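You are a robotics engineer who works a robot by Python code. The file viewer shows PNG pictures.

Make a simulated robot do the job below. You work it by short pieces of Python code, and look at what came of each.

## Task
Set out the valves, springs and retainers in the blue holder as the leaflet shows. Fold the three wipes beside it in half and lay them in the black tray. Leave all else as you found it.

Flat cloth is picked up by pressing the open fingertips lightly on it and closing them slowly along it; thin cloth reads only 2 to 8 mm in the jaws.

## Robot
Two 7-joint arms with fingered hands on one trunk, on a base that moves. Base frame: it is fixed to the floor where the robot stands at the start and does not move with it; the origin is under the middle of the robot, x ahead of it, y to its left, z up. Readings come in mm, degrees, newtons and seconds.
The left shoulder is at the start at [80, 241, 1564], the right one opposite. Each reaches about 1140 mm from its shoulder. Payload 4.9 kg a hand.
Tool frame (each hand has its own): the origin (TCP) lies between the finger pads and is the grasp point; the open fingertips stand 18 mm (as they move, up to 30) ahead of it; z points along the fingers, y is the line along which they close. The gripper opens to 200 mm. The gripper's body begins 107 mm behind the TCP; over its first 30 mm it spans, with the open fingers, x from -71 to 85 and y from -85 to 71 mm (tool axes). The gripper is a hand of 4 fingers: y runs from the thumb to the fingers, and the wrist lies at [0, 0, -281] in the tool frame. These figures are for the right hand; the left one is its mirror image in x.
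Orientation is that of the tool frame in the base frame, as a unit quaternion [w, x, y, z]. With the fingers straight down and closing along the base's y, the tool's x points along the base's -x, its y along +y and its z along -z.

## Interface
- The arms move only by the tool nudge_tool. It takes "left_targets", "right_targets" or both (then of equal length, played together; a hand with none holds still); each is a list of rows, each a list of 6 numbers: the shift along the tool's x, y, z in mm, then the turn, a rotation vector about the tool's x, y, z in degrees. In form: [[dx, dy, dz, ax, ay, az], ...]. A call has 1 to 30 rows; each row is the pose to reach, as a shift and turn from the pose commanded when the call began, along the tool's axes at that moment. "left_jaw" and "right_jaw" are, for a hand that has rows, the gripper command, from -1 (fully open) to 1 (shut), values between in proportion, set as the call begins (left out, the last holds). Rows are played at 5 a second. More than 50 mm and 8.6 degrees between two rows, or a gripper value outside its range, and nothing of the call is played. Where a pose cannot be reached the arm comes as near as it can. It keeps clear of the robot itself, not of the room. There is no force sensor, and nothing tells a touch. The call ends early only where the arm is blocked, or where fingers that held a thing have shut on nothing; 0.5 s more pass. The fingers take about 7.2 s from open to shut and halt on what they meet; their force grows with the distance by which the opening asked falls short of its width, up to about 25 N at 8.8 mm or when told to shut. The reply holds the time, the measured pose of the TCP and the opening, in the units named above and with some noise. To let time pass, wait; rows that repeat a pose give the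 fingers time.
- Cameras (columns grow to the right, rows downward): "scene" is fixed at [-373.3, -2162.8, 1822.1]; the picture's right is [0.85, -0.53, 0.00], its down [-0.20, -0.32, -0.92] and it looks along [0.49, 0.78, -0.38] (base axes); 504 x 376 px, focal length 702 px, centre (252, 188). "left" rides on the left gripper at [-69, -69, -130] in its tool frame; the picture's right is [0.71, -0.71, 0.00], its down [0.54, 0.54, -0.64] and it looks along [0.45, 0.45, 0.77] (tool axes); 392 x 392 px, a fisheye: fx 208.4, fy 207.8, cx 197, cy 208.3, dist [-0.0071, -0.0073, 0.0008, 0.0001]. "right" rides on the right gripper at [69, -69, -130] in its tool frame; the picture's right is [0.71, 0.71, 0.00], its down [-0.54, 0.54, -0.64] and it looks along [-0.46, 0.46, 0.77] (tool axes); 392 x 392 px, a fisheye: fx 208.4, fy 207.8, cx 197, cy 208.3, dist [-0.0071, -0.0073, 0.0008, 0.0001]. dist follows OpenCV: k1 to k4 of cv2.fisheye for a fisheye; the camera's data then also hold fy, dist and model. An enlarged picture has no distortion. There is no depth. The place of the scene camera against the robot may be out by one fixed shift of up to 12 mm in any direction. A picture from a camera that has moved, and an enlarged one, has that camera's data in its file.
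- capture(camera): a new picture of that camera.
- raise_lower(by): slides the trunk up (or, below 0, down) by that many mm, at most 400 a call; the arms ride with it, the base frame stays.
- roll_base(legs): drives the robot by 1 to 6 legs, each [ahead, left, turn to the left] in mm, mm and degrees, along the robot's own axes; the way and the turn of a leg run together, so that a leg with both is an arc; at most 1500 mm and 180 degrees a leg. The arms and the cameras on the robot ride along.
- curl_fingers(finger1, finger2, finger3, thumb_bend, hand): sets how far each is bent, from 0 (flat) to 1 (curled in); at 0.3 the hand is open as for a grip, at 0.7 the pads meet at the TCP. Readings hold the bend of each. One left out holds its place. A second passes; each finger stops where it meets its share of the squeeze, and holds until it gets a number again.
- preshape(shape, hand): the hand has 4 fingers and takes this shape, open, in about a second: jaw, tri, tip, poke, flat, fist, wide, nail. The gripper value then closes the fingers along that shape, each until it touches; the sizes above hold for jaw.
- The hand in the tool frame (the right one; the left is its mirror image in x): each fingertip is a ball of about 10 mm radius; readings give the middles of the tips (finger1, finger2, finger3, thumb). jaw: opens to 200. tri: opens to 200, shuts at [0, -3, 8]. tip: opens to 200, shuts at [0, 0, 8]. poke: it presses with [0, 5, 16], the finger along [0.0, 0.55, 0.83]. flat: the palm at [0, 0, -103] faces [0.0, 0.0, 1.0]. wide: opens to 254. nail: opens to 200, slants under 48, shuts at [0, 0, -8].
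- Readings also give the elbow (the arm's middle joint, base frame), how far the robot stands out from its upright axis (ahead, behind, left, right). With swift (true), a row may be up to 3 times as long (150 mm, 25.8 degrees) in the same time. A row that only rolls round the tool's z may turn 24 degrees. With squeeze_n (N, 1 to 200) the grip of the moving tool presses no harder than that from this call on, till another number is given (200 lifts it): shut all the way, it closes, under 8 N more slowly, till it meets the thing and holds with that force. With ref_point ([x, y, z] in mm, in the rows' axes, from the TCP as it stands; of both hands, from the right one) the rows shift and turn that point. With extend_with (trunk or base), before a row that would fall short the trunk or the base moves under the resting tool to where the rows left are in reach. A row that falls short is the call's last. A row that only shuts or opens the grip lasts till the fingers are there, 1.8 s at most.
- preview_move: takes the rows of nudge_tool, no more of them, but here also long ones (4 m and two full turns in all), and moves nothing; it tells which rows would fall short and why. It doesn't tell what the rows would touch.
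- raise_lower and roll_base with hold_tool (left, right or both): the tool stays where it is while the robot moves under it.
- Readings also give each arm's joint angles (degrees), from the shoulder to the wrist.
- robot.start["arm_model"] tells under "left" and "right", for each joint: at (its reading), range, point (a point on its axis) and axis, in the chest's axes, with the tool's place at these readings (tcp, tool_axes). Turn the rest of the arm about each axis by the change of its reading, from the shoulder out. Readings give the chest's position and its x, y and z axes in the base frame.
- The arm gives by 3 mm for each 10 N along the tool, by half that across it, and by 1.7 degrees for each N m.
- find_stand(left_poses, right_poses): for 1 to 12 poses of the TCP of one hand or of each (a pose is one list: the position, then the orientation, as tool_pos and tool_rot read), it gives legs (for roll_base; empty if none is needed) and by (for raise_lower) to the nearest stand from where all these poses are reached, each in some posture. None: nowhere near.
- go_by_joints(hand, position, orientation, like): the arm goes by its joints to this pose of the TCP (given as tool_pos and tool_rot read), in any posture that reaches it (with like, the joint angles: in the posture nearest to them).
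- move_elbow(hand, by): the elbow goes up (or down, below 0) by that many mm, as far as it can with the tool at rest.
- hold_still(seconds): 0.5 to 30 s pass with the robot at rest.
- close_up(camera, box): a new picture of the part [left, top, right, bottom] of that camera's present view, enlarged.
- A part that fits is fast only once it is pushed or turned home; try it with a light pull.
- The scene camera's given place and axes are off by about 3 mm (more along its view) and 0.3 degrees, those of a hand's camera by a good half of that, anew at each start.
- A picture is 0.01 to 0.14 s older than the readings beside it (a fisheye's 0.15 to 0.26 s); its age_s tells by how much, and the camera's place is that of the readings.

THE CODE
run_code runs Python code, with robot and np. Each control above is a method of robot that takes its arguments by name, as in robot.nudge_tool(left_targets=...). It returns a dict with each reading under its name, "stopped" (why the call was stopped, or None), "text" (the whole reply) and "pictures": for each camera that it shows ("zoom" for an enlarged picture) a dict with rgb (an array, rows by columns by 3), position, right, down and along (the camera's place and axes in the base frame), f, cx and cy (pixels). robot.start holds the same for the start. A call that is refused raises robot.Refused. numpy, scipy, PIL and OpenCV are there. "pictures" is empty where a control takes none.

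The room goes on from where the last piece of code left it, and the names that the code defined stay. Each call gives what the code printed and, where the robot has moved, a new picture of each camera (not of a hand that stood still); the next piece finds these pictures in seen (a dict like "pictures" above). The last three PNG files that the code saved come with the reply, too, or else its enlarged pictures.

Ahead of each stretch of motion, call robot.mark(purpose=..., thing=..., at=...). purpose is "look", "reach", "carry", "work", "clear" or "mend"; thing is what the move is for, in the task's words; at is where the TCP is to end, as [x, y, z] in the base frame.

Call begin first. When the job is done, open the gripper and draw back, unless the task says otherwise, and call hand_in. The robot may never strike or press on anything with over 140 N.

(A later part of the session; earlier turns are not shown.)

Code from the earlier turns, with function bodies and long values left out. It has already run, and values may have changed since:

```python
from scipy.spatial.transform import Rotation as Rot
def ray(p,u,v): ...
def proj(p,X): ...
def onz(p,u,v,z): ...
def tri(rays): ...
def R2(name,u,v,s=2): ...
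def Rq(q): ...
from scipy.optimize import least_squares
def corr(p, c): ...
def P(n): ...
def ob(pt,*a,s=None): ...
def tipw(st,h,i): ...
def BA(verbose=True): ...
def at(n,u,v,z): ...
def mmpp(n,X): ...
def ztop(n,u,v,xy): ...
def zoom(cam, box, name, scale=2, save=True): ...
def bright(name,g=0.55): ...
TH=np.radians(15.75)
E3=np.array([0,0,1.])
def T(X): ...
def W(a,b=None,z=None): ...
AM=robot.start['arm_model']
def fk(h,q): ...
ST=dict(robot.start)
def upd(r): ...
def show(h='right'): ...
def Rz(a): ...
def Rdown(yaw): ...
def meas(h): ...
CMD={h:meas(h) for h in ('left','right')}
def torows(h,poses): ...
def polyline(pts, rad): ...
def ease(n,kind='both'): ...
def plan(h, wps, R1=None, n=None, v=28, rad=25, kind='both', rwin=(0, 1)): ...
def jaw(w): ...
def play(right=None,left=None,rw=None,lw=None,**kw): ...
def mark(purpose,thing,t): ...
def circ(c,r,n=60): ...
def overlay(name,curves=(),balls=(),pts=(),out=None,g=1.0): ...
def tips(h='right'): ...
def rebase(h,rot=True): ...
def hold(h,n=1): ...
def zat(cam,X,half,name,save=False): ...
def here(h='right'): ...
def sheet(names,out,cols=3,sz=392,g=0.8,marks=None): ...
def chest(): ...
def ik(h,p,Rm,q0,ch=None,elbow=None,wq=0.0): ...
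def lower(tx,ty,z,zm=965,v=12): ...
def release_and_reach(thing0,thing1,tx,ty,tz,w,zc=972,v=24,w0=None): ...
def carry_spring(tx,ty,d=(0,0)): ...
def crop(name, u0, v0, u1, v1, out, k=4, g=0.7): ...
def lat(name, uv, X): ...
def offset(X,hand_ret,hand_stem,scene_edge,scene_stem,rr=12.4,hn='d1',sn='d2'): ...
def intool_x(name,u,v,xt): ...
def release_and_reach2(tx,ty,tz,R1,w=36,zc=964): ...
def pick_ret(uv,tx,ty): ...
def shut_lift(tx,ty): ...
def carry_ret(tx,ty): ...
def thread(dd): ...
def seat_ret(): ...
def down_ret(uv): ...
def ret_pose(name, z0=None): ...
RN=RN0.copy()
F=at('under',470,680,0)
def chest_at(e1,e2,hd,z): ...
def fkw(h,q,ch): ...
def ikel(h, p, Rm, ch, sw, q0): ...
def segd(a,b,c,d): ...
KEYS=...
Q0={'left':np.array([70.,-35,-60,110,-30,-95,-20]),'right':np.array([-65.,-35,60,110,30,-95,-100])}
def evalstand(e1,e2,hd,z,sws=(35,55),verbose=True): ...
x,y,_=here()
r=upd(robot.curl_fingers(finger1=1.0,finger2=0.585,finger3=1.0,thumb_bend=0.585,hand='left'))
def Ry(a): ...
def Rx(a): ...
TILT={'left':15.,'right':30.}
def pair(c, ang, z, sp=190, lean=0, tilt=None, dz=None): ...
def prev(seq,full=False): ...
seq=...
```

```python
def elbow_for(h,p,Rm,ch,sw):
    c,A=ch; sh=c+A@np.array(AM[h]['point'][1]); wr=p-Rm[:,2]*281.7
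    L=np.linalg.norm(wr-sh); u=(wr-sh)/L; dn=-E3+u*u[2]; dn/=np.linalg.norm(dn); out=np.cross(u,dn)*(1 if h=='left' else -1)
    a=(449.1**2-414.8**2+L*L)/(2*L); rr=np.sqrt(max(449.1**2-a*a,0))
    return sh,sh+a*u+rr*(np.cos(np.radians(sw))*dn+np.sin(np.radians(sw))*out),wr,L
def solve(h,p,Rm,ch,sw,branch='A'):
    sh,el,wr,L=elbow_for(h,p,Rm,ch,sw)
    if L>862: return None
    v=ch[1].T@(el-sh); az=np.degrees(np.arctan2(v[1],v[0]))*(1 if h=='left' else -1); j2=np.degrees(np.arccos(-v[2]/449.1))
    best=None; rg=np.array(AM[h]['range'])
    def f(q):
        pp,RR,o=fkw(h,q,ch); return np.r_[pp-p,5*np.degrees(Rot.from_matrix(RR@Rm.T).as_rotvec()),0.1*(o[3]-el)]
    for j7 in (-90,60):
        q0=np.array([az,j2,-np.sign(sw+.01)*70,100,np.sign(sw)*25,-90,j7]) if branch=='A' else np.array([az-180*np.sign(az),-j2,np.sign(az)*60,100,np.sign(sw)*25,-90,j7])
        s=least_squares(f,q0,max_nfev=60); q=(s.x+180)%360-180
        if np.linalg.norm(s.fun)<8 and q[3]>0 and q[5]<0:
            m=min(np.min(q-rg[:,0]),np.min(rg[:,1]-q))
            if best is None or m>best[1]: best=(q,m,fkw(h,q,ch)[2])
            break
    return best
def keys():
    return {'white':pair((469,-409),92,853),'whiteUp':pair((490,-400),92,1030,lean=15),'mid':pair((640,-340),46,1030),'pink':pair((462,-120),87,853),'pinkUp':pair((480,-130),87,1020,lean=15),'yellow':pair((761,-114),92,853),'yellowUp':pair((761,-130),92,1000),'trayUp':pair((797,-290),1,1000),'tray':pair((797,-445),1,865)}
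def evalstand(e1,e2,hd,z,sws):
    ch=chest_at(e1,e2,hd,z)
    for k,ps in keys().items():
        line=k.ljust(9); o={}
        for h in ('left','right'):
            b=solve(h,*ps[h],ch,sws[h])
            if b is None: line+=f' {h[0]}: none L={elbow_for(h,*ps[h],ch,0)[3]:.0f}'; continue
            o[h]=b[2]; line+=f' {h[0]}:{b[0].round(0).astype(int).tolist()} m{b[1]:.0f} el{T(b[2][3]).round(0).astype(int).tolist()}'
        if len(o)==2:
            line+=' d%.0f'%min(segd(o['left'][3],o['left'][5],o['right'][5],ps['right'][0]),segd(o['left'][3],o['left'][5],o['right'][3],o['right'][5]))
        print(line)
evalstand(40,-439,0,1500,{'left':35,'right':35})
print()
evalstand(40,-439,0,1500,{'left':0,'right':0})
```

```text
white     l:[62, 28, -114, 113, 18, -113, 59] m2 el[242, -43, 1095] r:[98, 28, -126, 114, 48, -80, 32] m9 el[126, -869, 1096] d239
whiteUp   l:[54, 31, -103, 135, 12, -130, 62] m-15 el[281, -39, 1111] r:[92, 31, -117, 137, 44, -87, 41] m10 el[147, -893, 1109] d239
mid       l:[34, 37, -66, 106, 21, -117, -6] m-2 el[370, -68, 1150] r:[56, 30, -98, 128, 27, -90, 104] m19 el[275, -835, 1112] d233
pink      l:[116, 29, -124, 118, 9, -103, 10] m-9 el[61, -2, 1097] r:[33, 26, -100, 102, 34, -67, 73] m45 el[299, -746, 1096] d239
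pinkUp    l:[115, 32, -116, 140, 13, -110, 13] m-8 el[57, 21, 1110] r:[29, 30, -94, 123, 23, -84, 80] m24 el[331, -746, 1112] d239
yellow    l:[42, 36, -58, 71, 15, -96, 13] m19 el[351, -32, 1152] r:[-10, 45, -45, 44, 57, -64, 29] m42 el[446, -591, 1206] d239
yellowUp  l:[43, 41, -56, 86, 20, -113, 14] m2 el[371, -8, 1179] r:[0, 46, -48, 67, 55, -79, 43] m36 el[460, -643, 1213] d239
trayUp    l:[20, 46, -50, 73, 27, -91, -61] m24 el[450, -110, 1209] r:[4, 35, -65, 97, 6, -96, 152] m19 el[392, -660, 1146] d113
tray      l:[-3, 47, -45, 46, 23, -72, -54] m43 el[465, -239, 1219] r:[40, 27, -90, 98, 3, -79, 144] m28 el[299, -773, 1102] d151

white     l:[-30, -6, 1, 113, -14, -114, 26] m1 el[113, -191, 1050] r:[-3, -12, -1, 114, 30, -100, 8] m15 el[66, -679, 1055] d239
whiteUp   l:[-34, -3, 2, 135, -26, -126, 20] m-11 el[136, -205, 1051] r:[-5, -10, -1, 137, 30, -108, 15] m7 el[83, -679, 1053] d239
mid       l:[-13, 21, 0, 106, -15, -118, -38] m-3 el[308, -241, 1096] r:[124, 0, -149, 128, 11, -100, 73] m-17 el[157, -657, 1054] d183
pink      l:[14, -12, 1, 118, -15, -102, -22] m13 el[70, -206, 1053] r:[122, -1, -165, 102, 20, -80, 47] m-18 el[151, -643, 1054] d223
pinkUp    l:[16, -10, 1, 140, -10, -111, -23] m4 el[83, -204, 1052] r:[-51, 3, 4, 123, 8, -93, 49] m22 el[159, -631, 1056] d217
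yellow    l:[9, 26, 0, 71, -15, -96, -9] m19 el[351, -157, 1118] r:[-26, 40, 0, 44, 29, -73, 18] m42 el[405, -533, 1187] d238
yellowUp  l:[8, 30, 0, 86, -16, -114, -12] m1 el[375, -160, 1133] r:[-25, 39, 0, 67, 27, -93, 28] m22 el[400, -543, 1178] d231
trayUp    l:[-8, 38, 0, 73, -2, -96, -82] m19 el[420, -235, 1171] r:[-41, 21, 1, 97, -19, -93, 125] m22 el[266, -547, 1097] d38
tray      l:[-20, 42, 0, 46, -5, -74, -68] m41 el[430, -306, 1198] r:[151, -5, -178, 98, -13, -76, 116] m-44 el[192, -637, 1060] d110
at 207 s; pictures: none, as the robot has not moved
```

```python
TILT={'left':20.,'right':30.}
ch=chest()
def jpath(h,q0,q1,ch):
    for t in np.linspace(0,1,9):
        q=np.array(q0)+t*(np.array(q1)-q0); p,Rm,o=fkw(h,q,ch)
        print('  ',T(p).round(0),'z axis',T(Rm[:,2]).round(2).tolist(),'wrist',T(o[5]).round(0),'elbow',T(o[3]).round(0))
tg=pair((750,-114),92,1000)
for h in ('left','right'):
    for sw in (20,40):
        b=solve(h,*tg[h],ch,sw); print(h,sw,b[0].round(0)); jpath(h,ST[h+'_joint angles'],b[0],ch)
print(prev([pair((750,-114),92,1000)]))
```

```text
left 20 [  32.   30.  -38.   82.   -2. -108.    3.]
   [ 465. -161.  987.] z axis [0.0, -0.0, -1.0] wrist [ 464. -160. 1267.] elbow [ 126. -371. 1153.]
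   [ 554. -207. 1011.] z axis [0.1, -0.09, -0.99] wrist [ 526. -182. 1289.] elbow [ 183. -377. 1161.]
   [ 636. -231. 1049.] z axis [0.18, -0.12, -0.98] wrist [ 585. -196. 1323.] elbow [ 239. -366. 1169.]
   [ 706. -236. 1088.] z axis [0.25, -0.12, -0.96] wrist [ 637. -203. 1358.] elbow [ 289. -339. 1177.]
   [ 759. -224. 1117.] z axis [0.28, -0.08, -0.96] wrist [ 680. -203. 1385.] elbow [ 330. -300. 1185.]
   [ 792. -197. 1126.] z axis [0.28, 0.0, -0.96] wrist [ 715. -198. 1396.] elbow [ 358. -250. 1191.]
   [ 804. -154. 1110.] z axis [0.23, 0.11, -0.97] wrist [ 740. -184. 1382.] elbow [ 370. -194. 1194.]
   [ 791.  -94. 1069.] z axis [0.13, 0.23, -0.96] wrist [ 754. -158. 1340.] elbow [ 366. -135. 1196.]
   [ 747.  -22. 1008.] z axis [-0.01, 0.34, -0.94] wrist [ 750. -118. 1271.] elbow [ 344.  -79. 1195.]
left 40 [  46.   40.  -65.   82.   17. -106.   17.]
   [ 465. -161.  987.] z axis [0.0, -0.0, -1.0] wrist [ 464. -160. 1267.] elbow [ 126. -371. 1153.]
   [ 575. -235. 1027.] z axis [0.15, -0.14, -0.98] wrist [ 534. -196. 1302.] elbow [ 191. -385. 1166.]
   [ 677. -281. 1092.] z axis [0.27, -0.22, -0.94] wrist [ 600. -220. 1355.] elbow [ 258. -377. 1181.]
   [ 759. -301. 1162.] z axis [0.37, -0.24, -0.9] wrist [ 654. -235. 1414.] elbow [ 320. -347. 1196.]
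   [ 816. -298. 1212.] z axis [0.42, -0.2, -0.88] wrist [ 697. -242. 1460.] elbow [ 371. -297. 1210.]
   [ 848. -273. 1224.] z axis [0.42, -0.11, -0.9] wrist [ 730. -242. 1476.] elbow [ 403. -231. 1221.]
   [ 856. -220. 1189.] z axis [0.36, 0.03, -0.93] wrist [ 755. -228. 1451.] elbow [ 412. -155. 1229.]
   [ 828. -135. 1111.] z axis [0.21, 0.19, -0.96] wrist [ 768. -189. 1380.] elbow [ 396.  -76. 1234.]
   [ 747.  -22. 1008.] z axis [-0.01, 0.34, -0.94] wrist [ 750. -118. 1271.] elbow [ 354.   -2. 1235.]
right 20 [-11.  39. -29.  61.  43. -79.  34.]
   [ 455. -706.  987.] z axis [0.0, -0.0, -1.0] wrist [ 454. -706. 1267.] elbow [ 267. -338. 1309.]
   [ 663. -687. 1066.] z axis [0.36, 0.04, -0.93] wrist [ 560. -698. 1327.] elbow [ 314. -366. 1305.]
   [ 818. -636. 1180.] z axis [0.61, 0.13, -0.78] wrist [ 646. -673. 1398.] elbow [ 352. -397. 1301.]
   [ 911. -550. 1285.] z axis [0.73, 0.27, -0.63] wrist [ 708. -626. 1463.] elbow [ 382. -429. 1297.]
   [ 949. -441. 1344.] z axis [0.71, 0.42, -0.56] wrist [ 749. -560. 1501.] elbow [ 404. -463. 1292.]
   [ 942. -331. 1337.] z axis [0.6, 0.55, -0.58] wrist [ 773. -486. 1499.] elbow [ 419. -496. 1284.]
   [ 903. -246. 1266.] z axis [0.43, 0.61, -0.67] wrist [ 782. -417. 1453.] elbow [ 426. -529. 1273.]
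   [ 838. -204. 1147.] z axis [0.21, 0.59, -0.78] wrist [ 778. -369. 1366.] elbow [ 426. -561. 1259.]
   [ 753. -213. 1007.] z axis [-0.02, 0.5, -0.87] wrist [ 758. -353. 1250.] elbow [ 420. -593. 1243.]
right 40 [ -1.  46. -55.  61.  58. -71.  41.]
   [ 455. -706.  987.] z axis [0.0, -0.0, -1.0] wrist [ 454. -706. 1267.] elbow [ 267. -338. 1309.]
   [ 696. -686. 1097.] z axis [0.44, 0.04, -0.9] wrist [ 571. -697. 1348.] elbow [ 323. -366. 1312.]
   [ 863. -627. 1258.] z axis [0.73, 0.14, -0.67] wrist [ 658. -667. 1446.] elbow [ 370. -399. 1316.]
   [ 947. -523. 1404.] z axis [0.83, 0.31, -0.46] wrist [ 714. -611. 1534.] elbow [ 406. -435. 1318.]
   [ 965. -391. 1479.] z axis [0.78, 0.5, -0.37] wrist [ 746. -532. 1584.] elbow [ 434. -473. 1317.]
   [ 941. -263. 1460.] z axis [0.63, 0.65, -0.42] wrist [ 763. -445. 1578.] elbow [ 452. -512. 1312.]
   [ 893. -178. 1352.] z axis [0.43, 0.7, -0.57] wrist [ 771. -373. 1513.] elbow [ 462. -553. 1303.]
   [ 830. -159. 1188.] z axis [0.21, 0.64, -0.74] wrist [ 771. -338. 1396.] elbow [ 463. -594. 1290.]
   [ 753. -213. 1007.] z axis [-0.02, 0.5, -0.87] wrist [ 758. -353. 1250.] elbow [ 456. -637. 1273.]
every row is in reach
at 207 s; pictures: scene
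```

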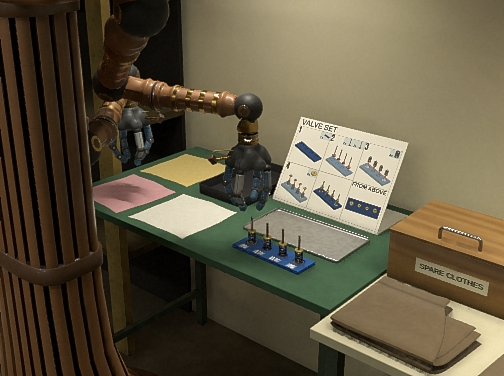

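```python
def quat(Rm):
    q=Rot.from_matrix(Rm).as_quat(); return [float(q[3]),float(q[0]),float(q[1]),float(q[2])]
def gbj(h,pose,like):
    r=upd(robot.go_by_joints(hand=h,position=[float(v) for v in pose[0]],orientation=quat(pose[1]),like=[float(v) for v in like]))
    CMD[h]=meas(h) if r.get('stopped') else pose
    show(h); return r
YC=np.array([761,-114.]); tg=pair(YC,92.7,995)
b=solve('left',*tg['left'],chest(),22); print(b[0].round(0))
mark('reach','yellow wipe',T(pair(YC,92.7,853)['left'][0]))
try:
    r=gbj('left',tg['left'],b[0])
except robot.Refused as e: print(e)
show('right')
```

```text
[  32.   32.  -40.   79.    0. -107.    5.]
t 215.2 left T [ 756.4  -21.4 1002.1] W [733.8, 184.7, 1002.1] q [-0.14, 0.575, 0.799, 0.101] grip 28.2 joints [33.9, 32.2, -41.9, 80.4, 1.0, -107.3, 5.8]
   tips [[-6.7, -0.1, -7.2], [-0.5, 39.5, 7.0], [6.2, 0.1, -7.3], [-0.1, -40.0, 7.5]] [0.75, 0.58, 0.75, 0.58] elbowT [ 349.4  -72.6 1204. ] chest [  42.2 -436.9 1565.6]
t 215.2 right T [ 456.5 -709.2  985.3] W [631.9, -558.6, 985.3] q [0.0, 0.455, 0.891, 0.0] grip 27.1 joints [-71.3, 58.0, 123.1, 128.5, -45.1, -88.1, -87.5]
   tips [[9.3, 0.2, -2.7], [-0.1, 38.7, 8.7], [-5.5, 0.0, 4.1], [-0.5, -39.0, 7.9]] [0.73, 0.58, 0.72, 0.58] elbowT [ 266.1 -342.1 1310. ] chest [  42.2 -436.9 1565.6]
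at 215 s; pictures: scene, right, left
```

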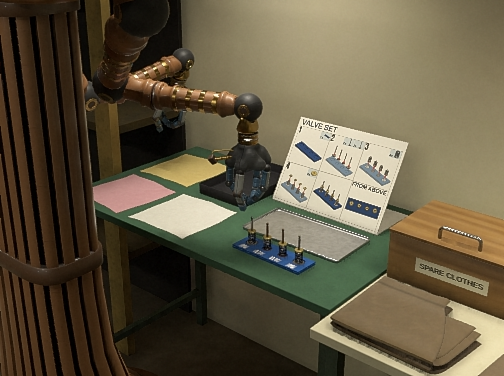

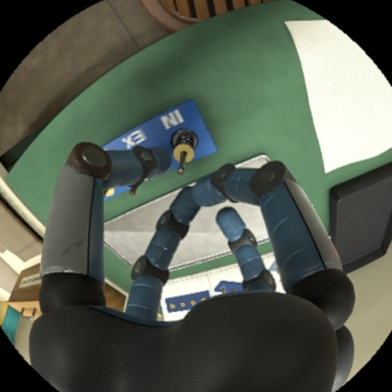

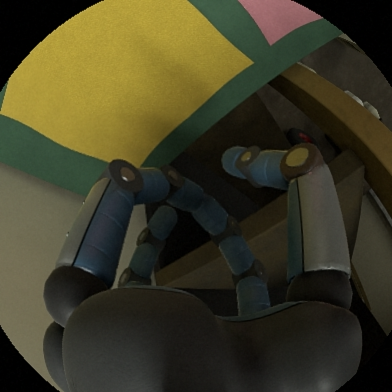

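```python
r=upd(robot.curl_fingers(finger3=0.55,hand='left'))
r=upd(robot.curl_fingers(finger1=0.55,hand='right'))
show('left');show('right')
ps=plan('right',[(560,-480,1015),T(tg['right'][0])],tg['right'][1],v=30,rad=150)
t=robot.preview_move(right_targets=torows('right',ps))['text'].split('\n')[0]; print(len(ps),t)
```

```text
t 219.2 left T [ 756.3  -21.3 1002. ] W [733.7, 184.8, 1002.0] q [-0.14, 0.575, 0.8, 0.101] grip 65.7 joints [33.9, 32.2, -41.9, 80.4, 0.9, -107.3, 5.8]
   tips [[26.1, -0.3, -56.4], [-0.5, 39.5, 7.0], [47.1, -0.3, 8.2], [-0.1, -40.0, 7.5]] [1.0, 0.58, 0.55, 0.58] elbowT [ 349.4  -72.6 1204. ] chest [  42.2 -436.8 1565.6]
t 219.2 right T [ 456.1 -709.3  985. ] W [631.5, -558.9, 985.0] q [0.0, 0.455, 0.891, 0.0] grip 46.5 joints [-71.3, 58.0, 123.1, 128.5, -45.0, -88.1, -87.6]
   tips [[46.9, 0.4, 7.9], [-0.1, 38.7, 8.7], [24.9, -0.4, -27.6], [-0.5, -39.0, 7.9]] [0.55, 0.58, 0.88, 0.58] elbowT [ 266.1 -342.1 1309. ] chest [  42.2 -436.8 1565.6]
20 every row is in reach
at 219 s; pictures: scene, right, left
```

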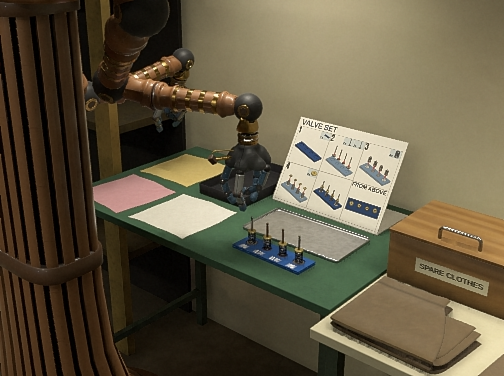

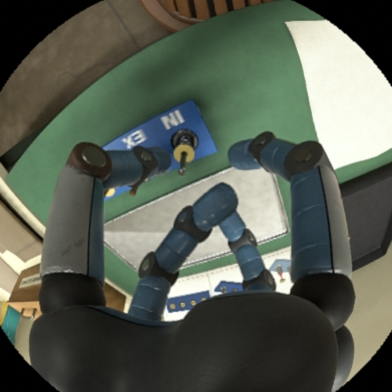

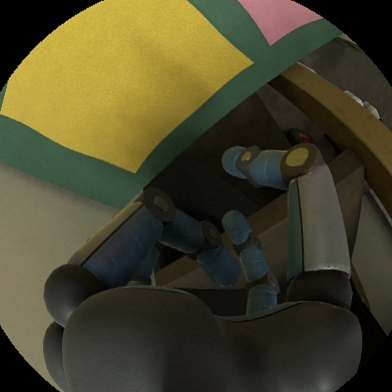

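```python
r=upd(robot.curl_fingers(finger1=0.43,hand='right'))
mark('reach','yellow wipe',T(pair(YC,92.7,853)['right'][0]))
r=play(right=ps)
show('right');show('left')
seq=[pair(YC,92.7,930),pair(YC,92.7,1000),pair((770,-200),60,1020),pair((785,-260),30,1020),pair((797,-290),1,1000),pair((797,-445),1,930)]
for n in (1,3,4,5,6): print(n,prev(seq[:n]))
```

```text
right t 225.5 T [ 764.7 -212.9 1002.6] err [-0.9  0.   0.7] rot err [-0.25, -0.14, 0.14] grip 72.0
t 225.5 right T [ 764.7 -212.9 1002.6] W [793.8, 2.7, 1002.6] q [-0.208, 0.564, 0.785, 0.15] grip 72.0 joints [-54.4, 75.9, 113.6, 58.7, -58.3, -71.0, -22.7]
   tips [[76.7, -0.2, 8.7], [-0.1, 38.7, 8.7], [25.1, -0.6, -56.6], [-0.5, -39.0, 7.9]] [0.43, 0.58, 1.0, 0.58] elbowT [ 396.7 -350.8 1440. ] chest [  43.9 -435.5 1565.3]
t 225.5 left T [ 756.3  -21.7 1002.6] W [733.8, 184.4, 1002.6] q [-0.14, 0.575, 0.8, 0.101] grip 65.7 joints [33.9, 32.0, -41.9, 80.9, 0.8, -107.6, 5.8]
   tips [[26.1, -0.3, -56.4], [-0.5, 39.5, 7.0], [47.1, -0.3, 8.2], [-0.1, -40.0, 7.5]] [1.0, 0.58, 0.55, 0.58] elbowT [ 348.5  -72.3 1202.9] chest [  43.9 -435.5 1565.3]
1 every row is in reach
3 every row is in reach
4 every row is in reach
5 every row is in reach
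6 every row is in reach
at 226 s; pictures: scene, right
```

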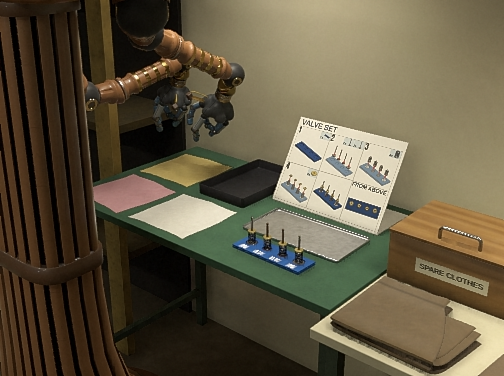

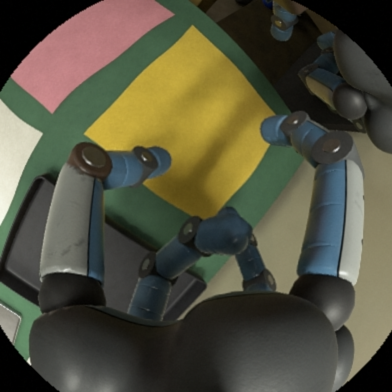

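```python
dz=65
def P2(c,a,z,**k): return pair(c,a,z+dz,**k)
toTray=[P2((770,-200),60,1020),P2((785,-260),30,1020),P2((797,-290),1,1000),P2((797,-445),1,865),P2((797,-445),1,960)]
seq=[P2(YC,92.7,853),P2(YC,92.7,1000)]+toTray
s2=seq+[P2((640,-300),45,980),P2((462,-120),87,930),P2((462,-120),87,853),P2((480,-130),87,1020,lean=15),P2((650,-220),45,1030),P2((797,-290),1,1000)]
s3=seq+[P2((640,-430),45,980),P2((469,-409),92,930),P2((469,-409),92,853),P2((490,-400),92,1030,lean=15),P2((640,-340),46,1030),P2((797,-290),1,1000)]
for s in (seq,s2,s3):
    try: print(len(s),prev(s))
    except robot.Refused as e: print(e)
zoom('right',[70,15,300,245],'y1'); overlay('y1',pts=[W(629.6,4.5,840.5),W(880,16,840.5),W(893.6,-231.9,840.5),W(642.5,-243.2,840.5)],g=0.7)
zoom('left',[0,0,300,200],'y2'); overlay('y2',pts=[W(629.6,4.5,840.5),W(880,16,840.5),W(893.6,-231.9,840.5),W(642.5,-243.2,840.5)],g=0.7)
```

```text
7 every row is in reach
13 every row is in reach
13 every row is in reach
at 226 s; pictures: scene, y1_o.png, y2.png, y2_o.png
```

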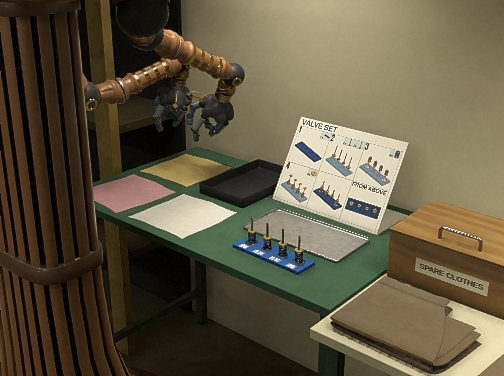

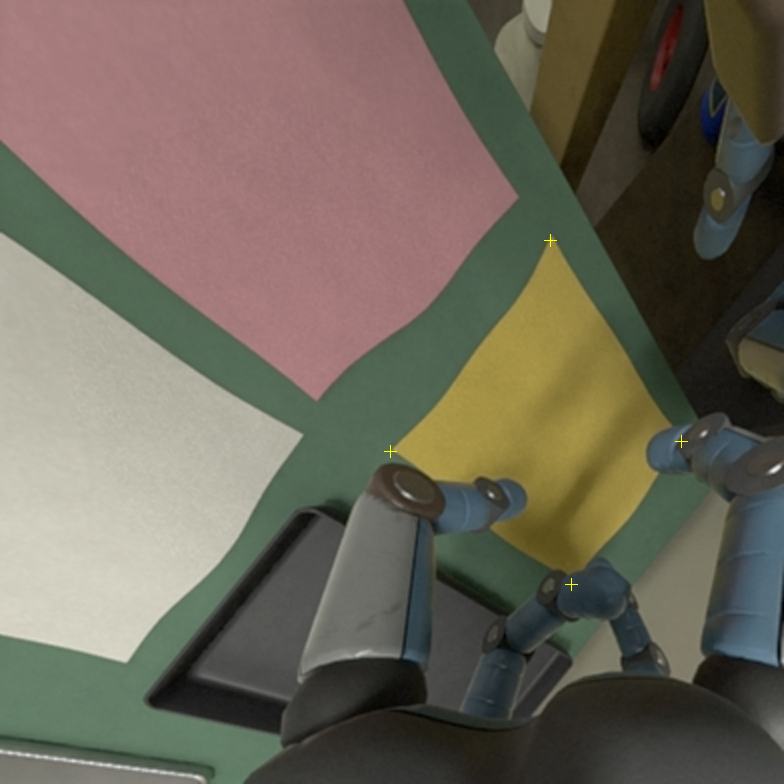

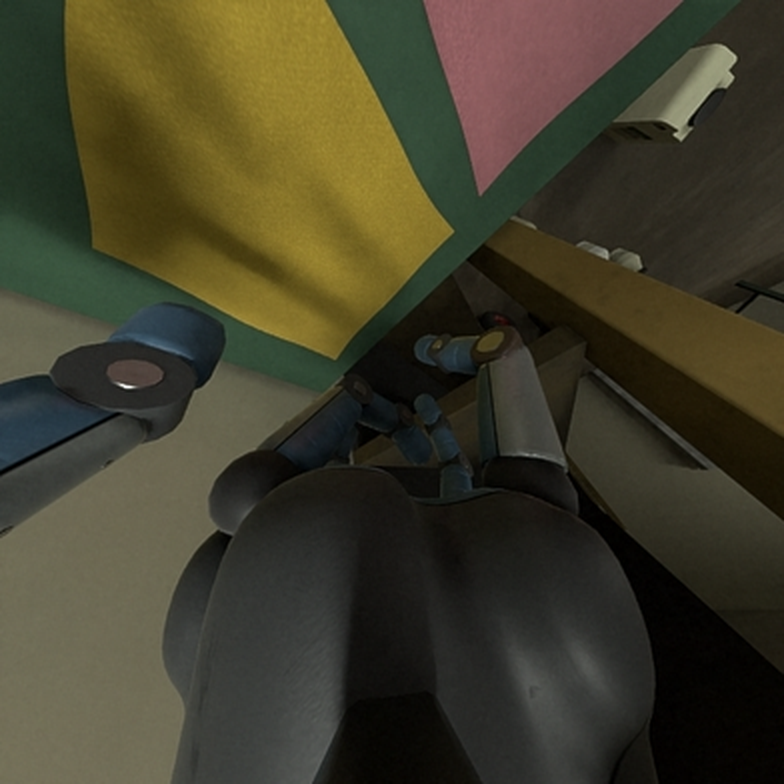

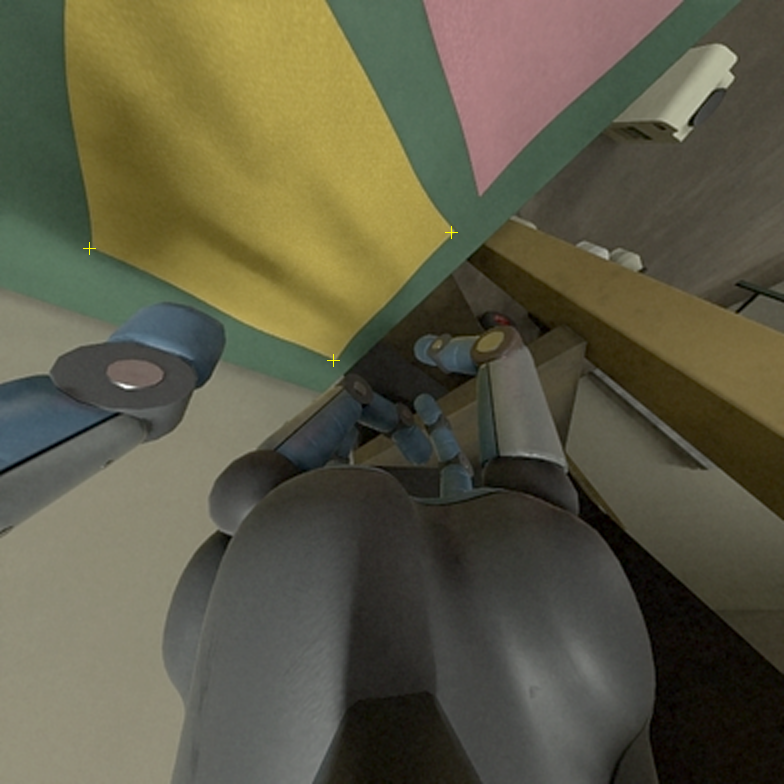

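```python
YC=np.array([762,-113.]); YA=93.
r=upd(robot.raise_lower(by=-62))
for h in ('left','right'):
    print(T(meas(h)[0]-CMD[h][0])); rebase(h)
def both(target,n,kind='both',via=None):
    return {h:plan(h,[T(v[h][0]) for v in (via or [])]+[T(target[h][0])],target[h][1],n=n,kind=kind,rad=10) for h in ('left','right')}
if not r['stopped']:
    ps=both(pair(YC,YA,853),7,via=[pair(YC,YA,880)])
    r=play(right=ps['right'],left=ps['left'],squeeze_n=20)
    show('right');show('left')
    for h in ('left','right'):
        X=meas(h)[0]+8*meas(h)[1][:,2]
        zat(h,X,70,'c_'+h); overlay('c_'+h,g=0.7)
    zat('scene',W(762,-113,880),50,'e4'); overlay('e4',g=0.7)
```

```text
[ -0.3   0.4 -61.2]
[ -1.4  -0.2 -60.9]
right t 228.7 T [ 768.  -211.8  860. ] err [0.9 0.  0.1] rot err [0.32, -0.01, 0.02] grip 72.0
left t 228.7 T [756.8 -21.5 860.6] err [-0.4 -0.7  0.1] rot err [-0.13, 0.09, -0.14] grip 65.7
t 228.7 right T [ 768.  -211.8  860. ] W [796.7, 4.6, 860.0] q [-0.212, 0.562, 0.785, 0.153] grip 72.0 joints [-48.0, 67.9, 112.8, 43.3, -56.1, -64.2, -19.3]
   tips [[76.7, -0.2, 8.7], [-0.1, 38.7, 8.7], [25.1, -0.6, -56.6], [-0.5, -39.0, 7.9]] [0.43, 0.58, 1.0, 0.58] elbowT [ 418.  -400.5 1321. ] chest [  43.2 -436.1 1503.6]
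t 228.7 left T [756.8 -21.5 860.6] W [734.2, 184.7, 860.6] q [-0.141, 0.575, 0.8, 0.1] grip 65.7 joints [32.3, 30.5, -41.8, 71.3, -0.1, -97.5, 7.5]
   tips [[26.1, -0.3, -56.4], [-0.5, 39.5, 7.0], [47.1, -0.3, 8.2], [-0.1, -40.0, 7.5]] [1.0, 0.58, 0.55, 0.58] elbowT [ 343.   -84.3 1134. ] chest [  43.2 -436.1 1503.6]
at 229 s; pictures: scene, right, left, c_left_o.png, c_right_o.png, e4_o.png
```

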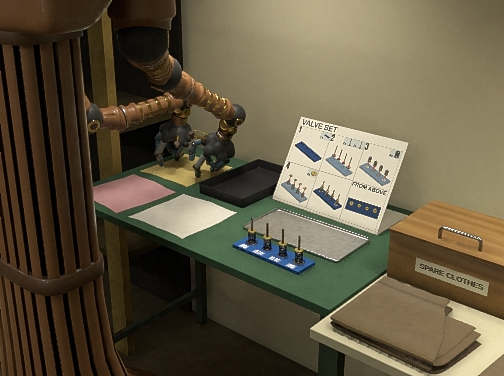

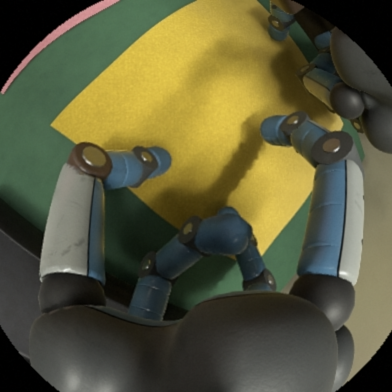

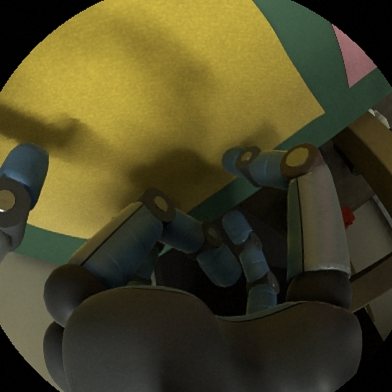

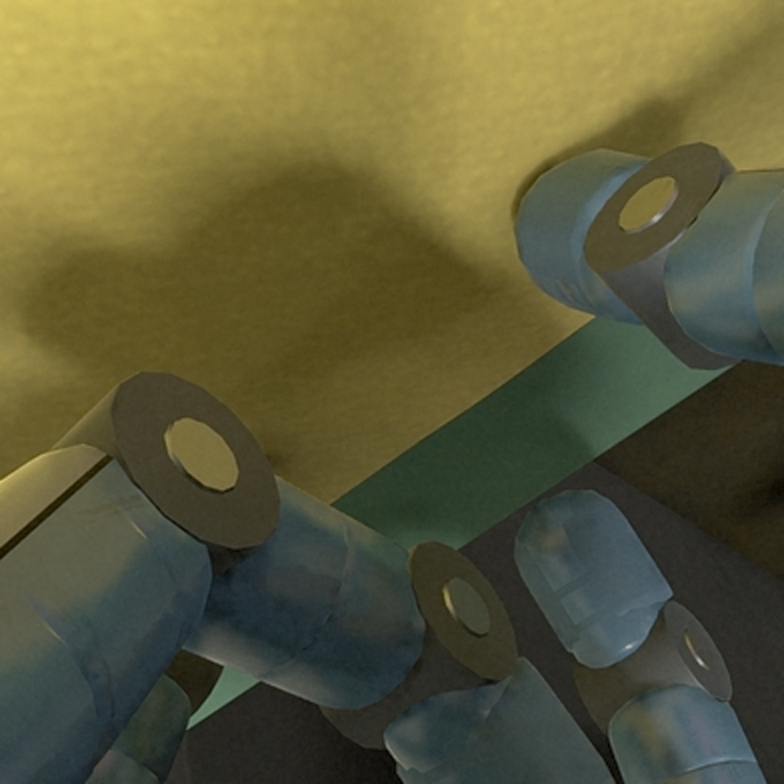

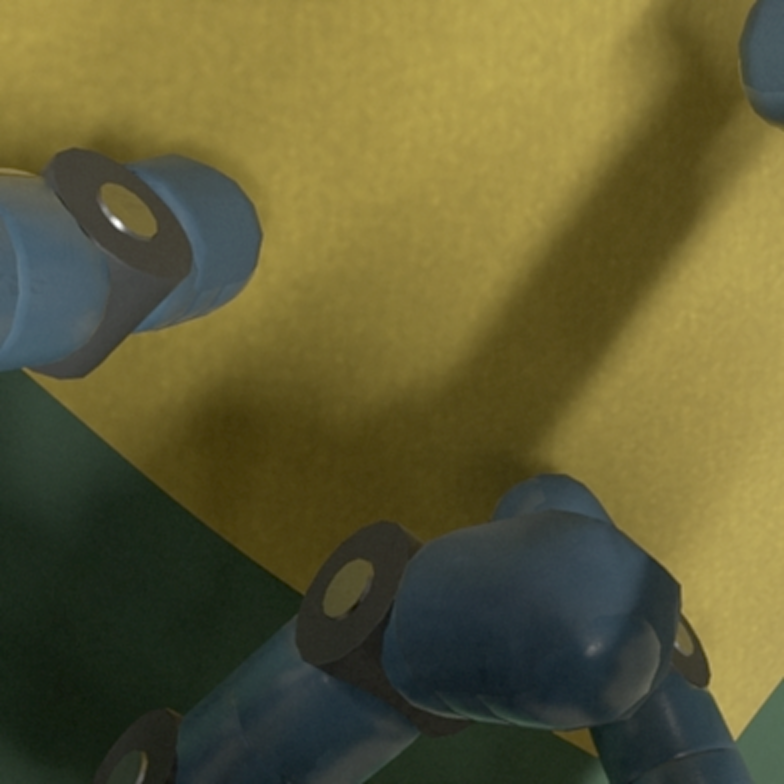

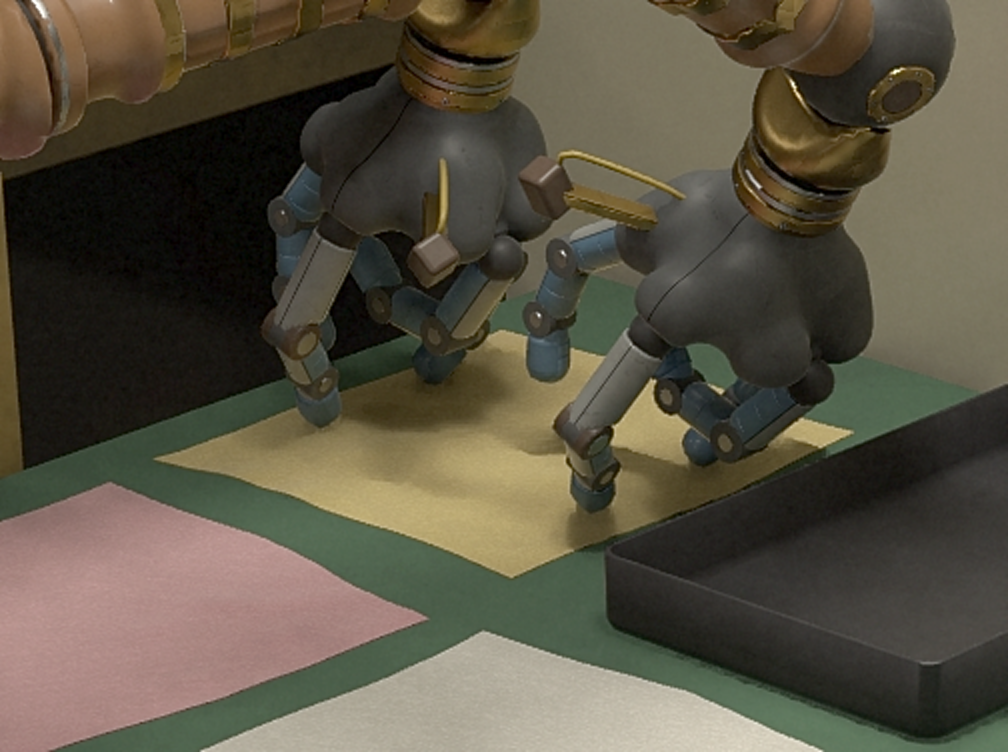

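```python
ps=both(pair(YC,YA,849.5),3)
r=play(right=ps['right'],left=ps['left'])
show('right');show('left')
```

```text
right t 229.8 T [ 768.6 -212.3  860.2] err [ 1.4 -0.4  3.8] rot err [0.39, 0.08, 0.04] grip 72.1
left t 229.8 T [757.7 -22.  859.5] err [ 0.5 -1.1  2.5] rot err [0.09, -0.21, -0.11] grip 63.1
t 229.8 right T [ 768.6 -212.3  860.2] W [797.4, 4.3, 860.2] q [-0.213, 0.562, 0.785, 0.153] grip 72.1 joints [-47.3, 67.7, 112.5, 42.1, -56.3, -64.1, -18.7]
   tips [[76.7, -0.2, 8.7], [-0.1, 38.9, 9.7], [25.1, -0.6, -56.6], [0.4, -40.6, 9.1]] [0.43, 0.58, 1.0, 0.59] elbowT [ 420.1 -404.2 1319. ] chest [  41.5 -437.1 1503.8]
t 229.8 left T [757.7 -22.  859.5] W [735.2, 184.5, 859.5] q [-0.14, 0.574, 0.8, 0.103] grip 63.1 joints [32.1, 30.5, -41.8, 70.8, -0.2, -96.9, 7.7]
   tips [[26.1, -0.3, -56.4], [0.5, 39.1, 8.5], [47.1, -0.3, 8.2], [0.0, -37.1, 6.6]] [1.0, 0.58, 0.55, 0.58] elbowT [ 344.   -84.5 1134. ] chest [  41.5 -437.1 1503.8]
at 230 s; pictures: scene
```

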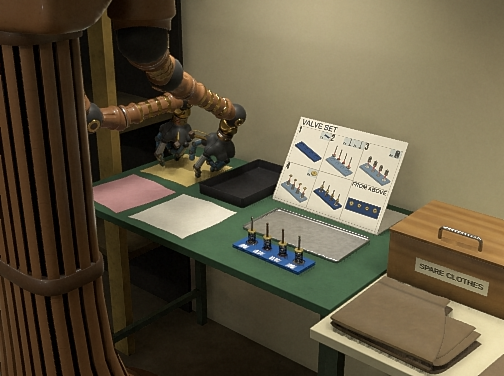

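```python
ps=both(pair(YC,YA,850.6,dz={'right':1.0}),2)
r=play(right=ps['right'],left=ps['left'])
for h in ('right','left'):
    r=upd(robot.curl_fingers(finger2=0.74,thumb_bend=0.74,hand=h)); show(h)
for h in ('left','right'):
    X=meas(h)[0]+8*meas(h)[1][:,2]
    zat(h,X,90,'c_'+h); overlay('c_'+h,g=0.7)
zat('scene',W(762,-113,880),42,'e4'); overlay('e4',g=0.7)
```

```text
right t 230.7 T [ 767.8 -211.8  859.4] err [0.7 0.1 0.9] rot err [0.23, 0.06, 0.05] grip 71.9
left t 230.7 T [758.1 -20.9 860.4] err [0.9 0.  2.3] rot err [-0.02, -0.02, 0.09] grip 66.2
t 231.6 right T [ 766.3 -212.5  860.9] W [795.2, 3.5, 860.9] q [-0.216, 0.562, 0.785, 0.148] grip 70.5 joints [-47.3, 67.7, 112.4, 42.0, -56.5, -64.8, -18.4]
   tips [[76.7, -0.2, 8.7], [-1.3, 35.4, 8.2], [25.1, -0.6, -56.6], [-0.6, -36.1, 10.2]] [0.43, 0.6, 1.0, 0.61] elbowT [ 421.  -404.5 1319. ] chest [  41.4 -436.9 1503.6]
t 232.9 left T [755.6 -22.  862.3] W [733.2, 183.9, 862.3] q [-0.147, 0.575, 0.799, 0.093] grip 67.7 joints [31.6, 31.3, -41.6, 69.9, 0.4, -98.1, 7.4]
   tips [[26.1, -0.3, -56.4], [-0.7, 34.2, 9.4], [47.1, -0.3, 8.2], [0.6, -38.8, 10.3]] [1.0, 0.6, 0.55, 0.61] elbowT [ 349.3  -84.  1138. ] chest [  40.4 -437.5 1503.6]
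at 233 s; pictures: scene, left, c_left_o.png, c_right_o.png, e4_o.png
```

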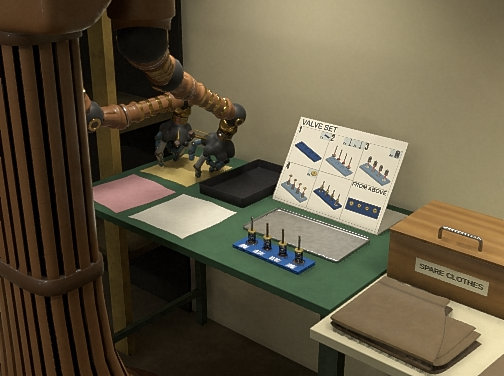

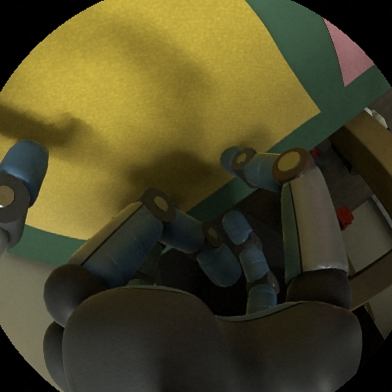

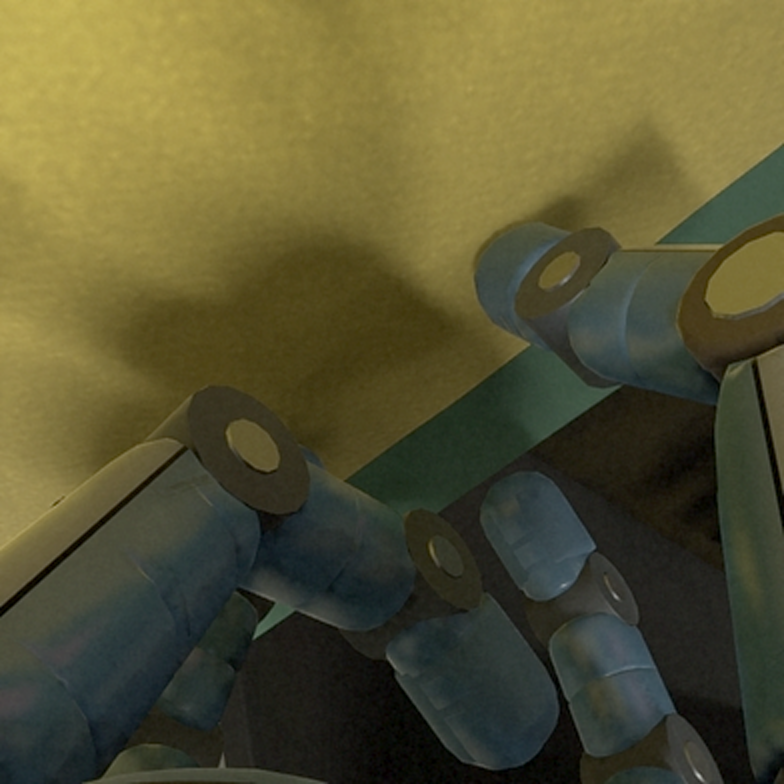

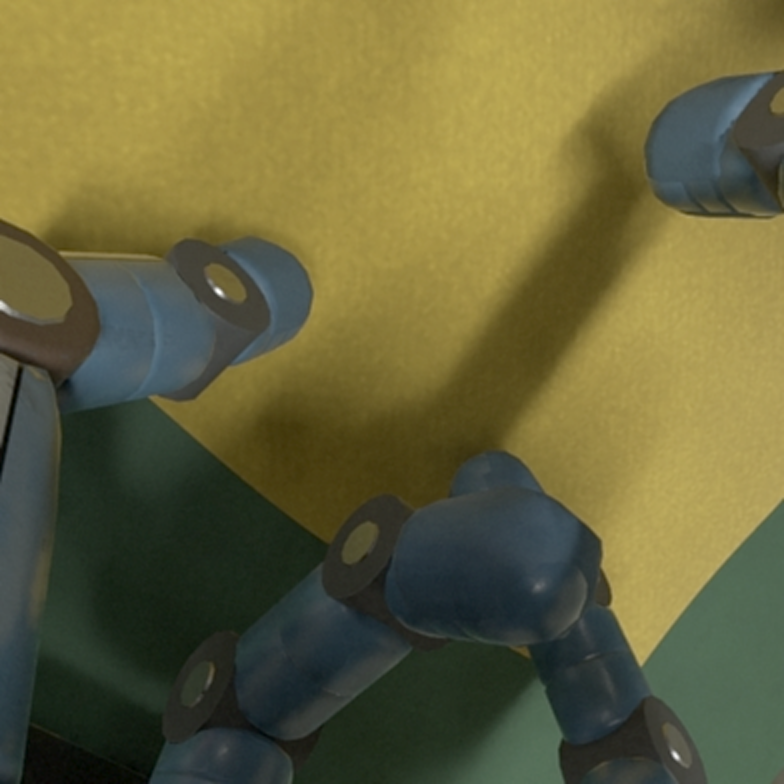

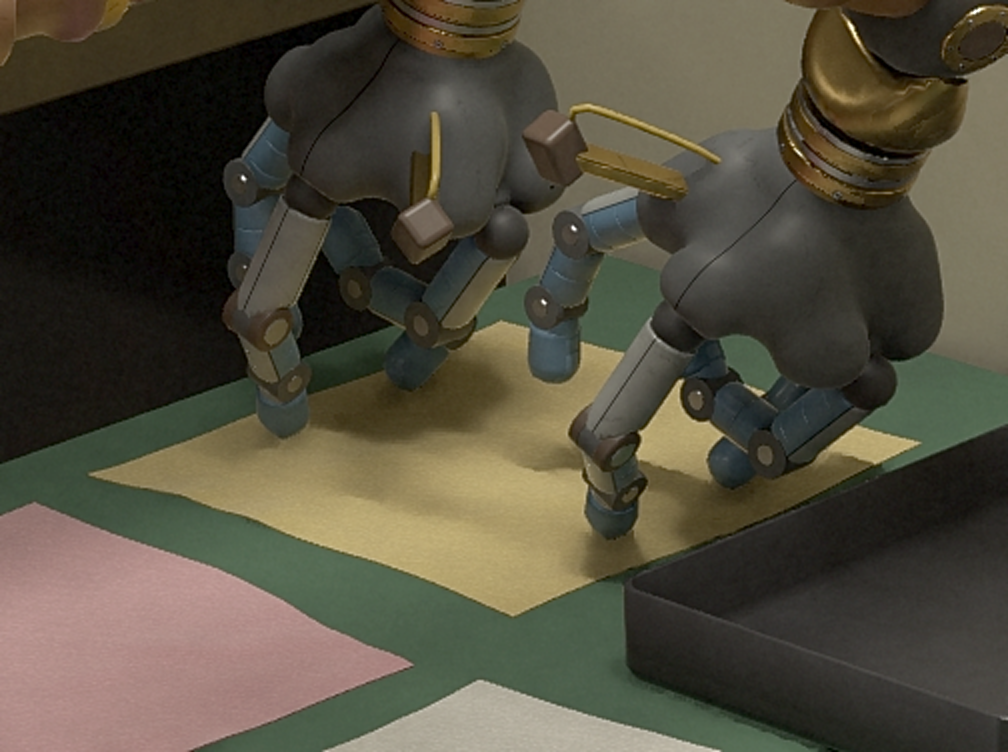

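```python
tg=pair(YC,YA,851.6,dz={'right':1.0})
r=play(right=[tg['right']]*5,left=[tg['left']]*5)
show('right');show('left')
zat('scene',W(762,-113,880),42,'e4'); overlay('e4',g=0.7)
```

```text
right t 234.0 T [ 766.5 -212.4  861.1] err [-0.7 -0.6  1.6] rot err [0.24, 0.64, 0.12] grip 70.4
left t 234.0 T [755.6 -22.  862.4] err [-1.6 -1.2  3.3] rot err [-0.37, 1.11, -0.02] grip 67.8
t 234.0 right T [ 766.5 -212.4  861.1] W [795.4, 3.6, 861.1] q [-0.216, 0.562, 0.784, 0.149] grip 70.4 joints [-47.2, 67.7, 112.4, 41.9, -56.5, -64.7, -18.3]
   tips [[76.7, -0.2, 8.7], [-1.3, 35.4, 8.2], [25.1, -0.6, -56.6], [-0.6, -36.1, 10.2]] [0.43, 0.6, 1.0, 0.61] elbowT [ 421.  -404.5 1319. ] chest [  40.8 -437.2 1503.6]
t 234.0 left T [755.6 -22.  862.4] W [733.2, 183.9, 862.4] q [-0.147, 0.575, 0.799, 0.093] grip 67.8 joints [31.7, 31.3, -41.6, 70.0, 0.4, -98.1, 7.4]
   tips [[26.1, -0.3, -56.4], [-0.1, 29.1, 9.0], [47.1, -0.3, 8.2], [0.6, -38.8, 10.3]] [1.0, 0.62, 0.55, 0.61] elbowT [ 349.3  -84.  1137. ] chest [  40.8 -437.2 1503.6]
at 234 s; pictures: scene, e4_o.png
```

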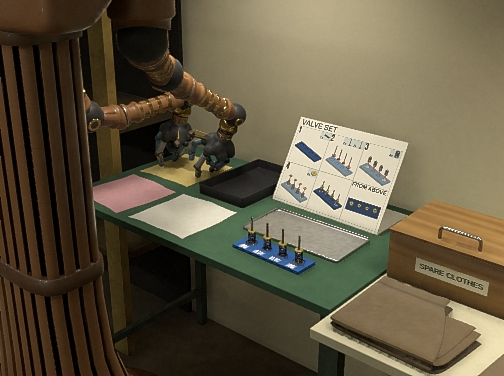

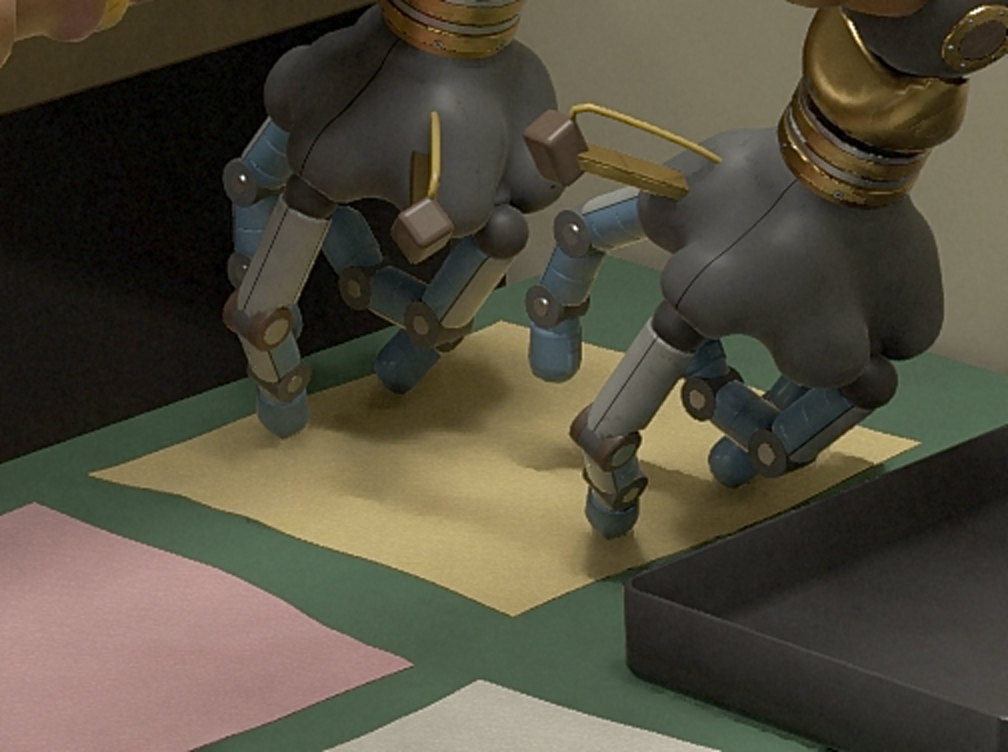

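```python
print({k:(v if not isinstance(v,dict) else list(v.keys())) for k,v in ST.items() if k not in ('text','pictures')})
from PIL import Image
ims=[]
for c in ('left','right'):
    r=robot.capture(camera=c)
    ims.append(np.array(Image.fromarray(r['pictures'][c]['rgb']).resize((784,784),Image.LANCZOS)))
Image.fromarray(np.hstack(ims)).save('hands.png')
r=robot.capture(camera='scene')
Image.fromarray(r['pictures']['scene']['rgb']).resize((1008,752),Image.LANCZOS).save('scene.png')
```

```text
{'stopped': None, 'time_s': 234.0, 'left_tool_pos': [733.2, 183.9, 862.4], 'left_tool_rot': [-0.147, 0.575, 0.799, 0.093], 'left_grip_width': 67.8, 'left_shape': 'fingers', 'left_bend': [1.0, 0.62, 0.55, 0.61], 'left_fingertips': [[26.1, -0.3, -56.4], [-0.1, 29.1, 9.0], [47.1, -0.3, 8.2], [0.6, -38.8, 10.3]], 'left_joint angles': [31.7, 31.3, -41.6, 70.0, 0.4, -98.1, 7.4], 'left_elbow': [359.0, 14.0, 1137.0], 'right_tool_pos': [795.4, 3.6, 861.1], 'right_tool_rot': [-0.216, 0.562, 0.784, 0.149], 'right_grip_width': 70.4, 'right_shape': 'fingers', 'right_bend': [0.43, 0.6, 1.0, 0.61], 'right_fingertips': [[76.7, -0.2, 8.7], [-1.3, 35.4, 8.2], [25.1, -0.6, -56.6], [-0.6, -36.1, 10.2]], 'right_joint angles': [-47.2, 67.7, 112.4, 41.9, -56.5, -64.7, -18.3], 'right_elbow': [515.0, -275.0, 1319.0], 'trunk travel left (down, up)': [-522.0, 318.0], 'robot x, y, heading': [152.0, -408.7, 15.9], 'stands out': [820.0, 300.0, 490.0, 350.0], 'chest position': [157.9, -409.7, 1503.6], 'chest axes': [[0.9611, 0.2763, -0.0029], [-0.2763, 0.9611, -0.0012], [0.0025, 0.002, 1.0]], 'arm_model': ['left', 'right'], "right joints allow a turn about the tool's z of": [190.0, -160.0], 'stopped in row 1 (right hand)': 'the held thing left the tool; the commanded pose is now the measured one', 'stopped in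 row 5 (right hand)': 'the held thing left the tool; the commanded pose is now the measured one', "left joints allow a turn about the tool's z of": [210.0, -180.0]}
at 234 s; pictures: hands.png, scene.png
```

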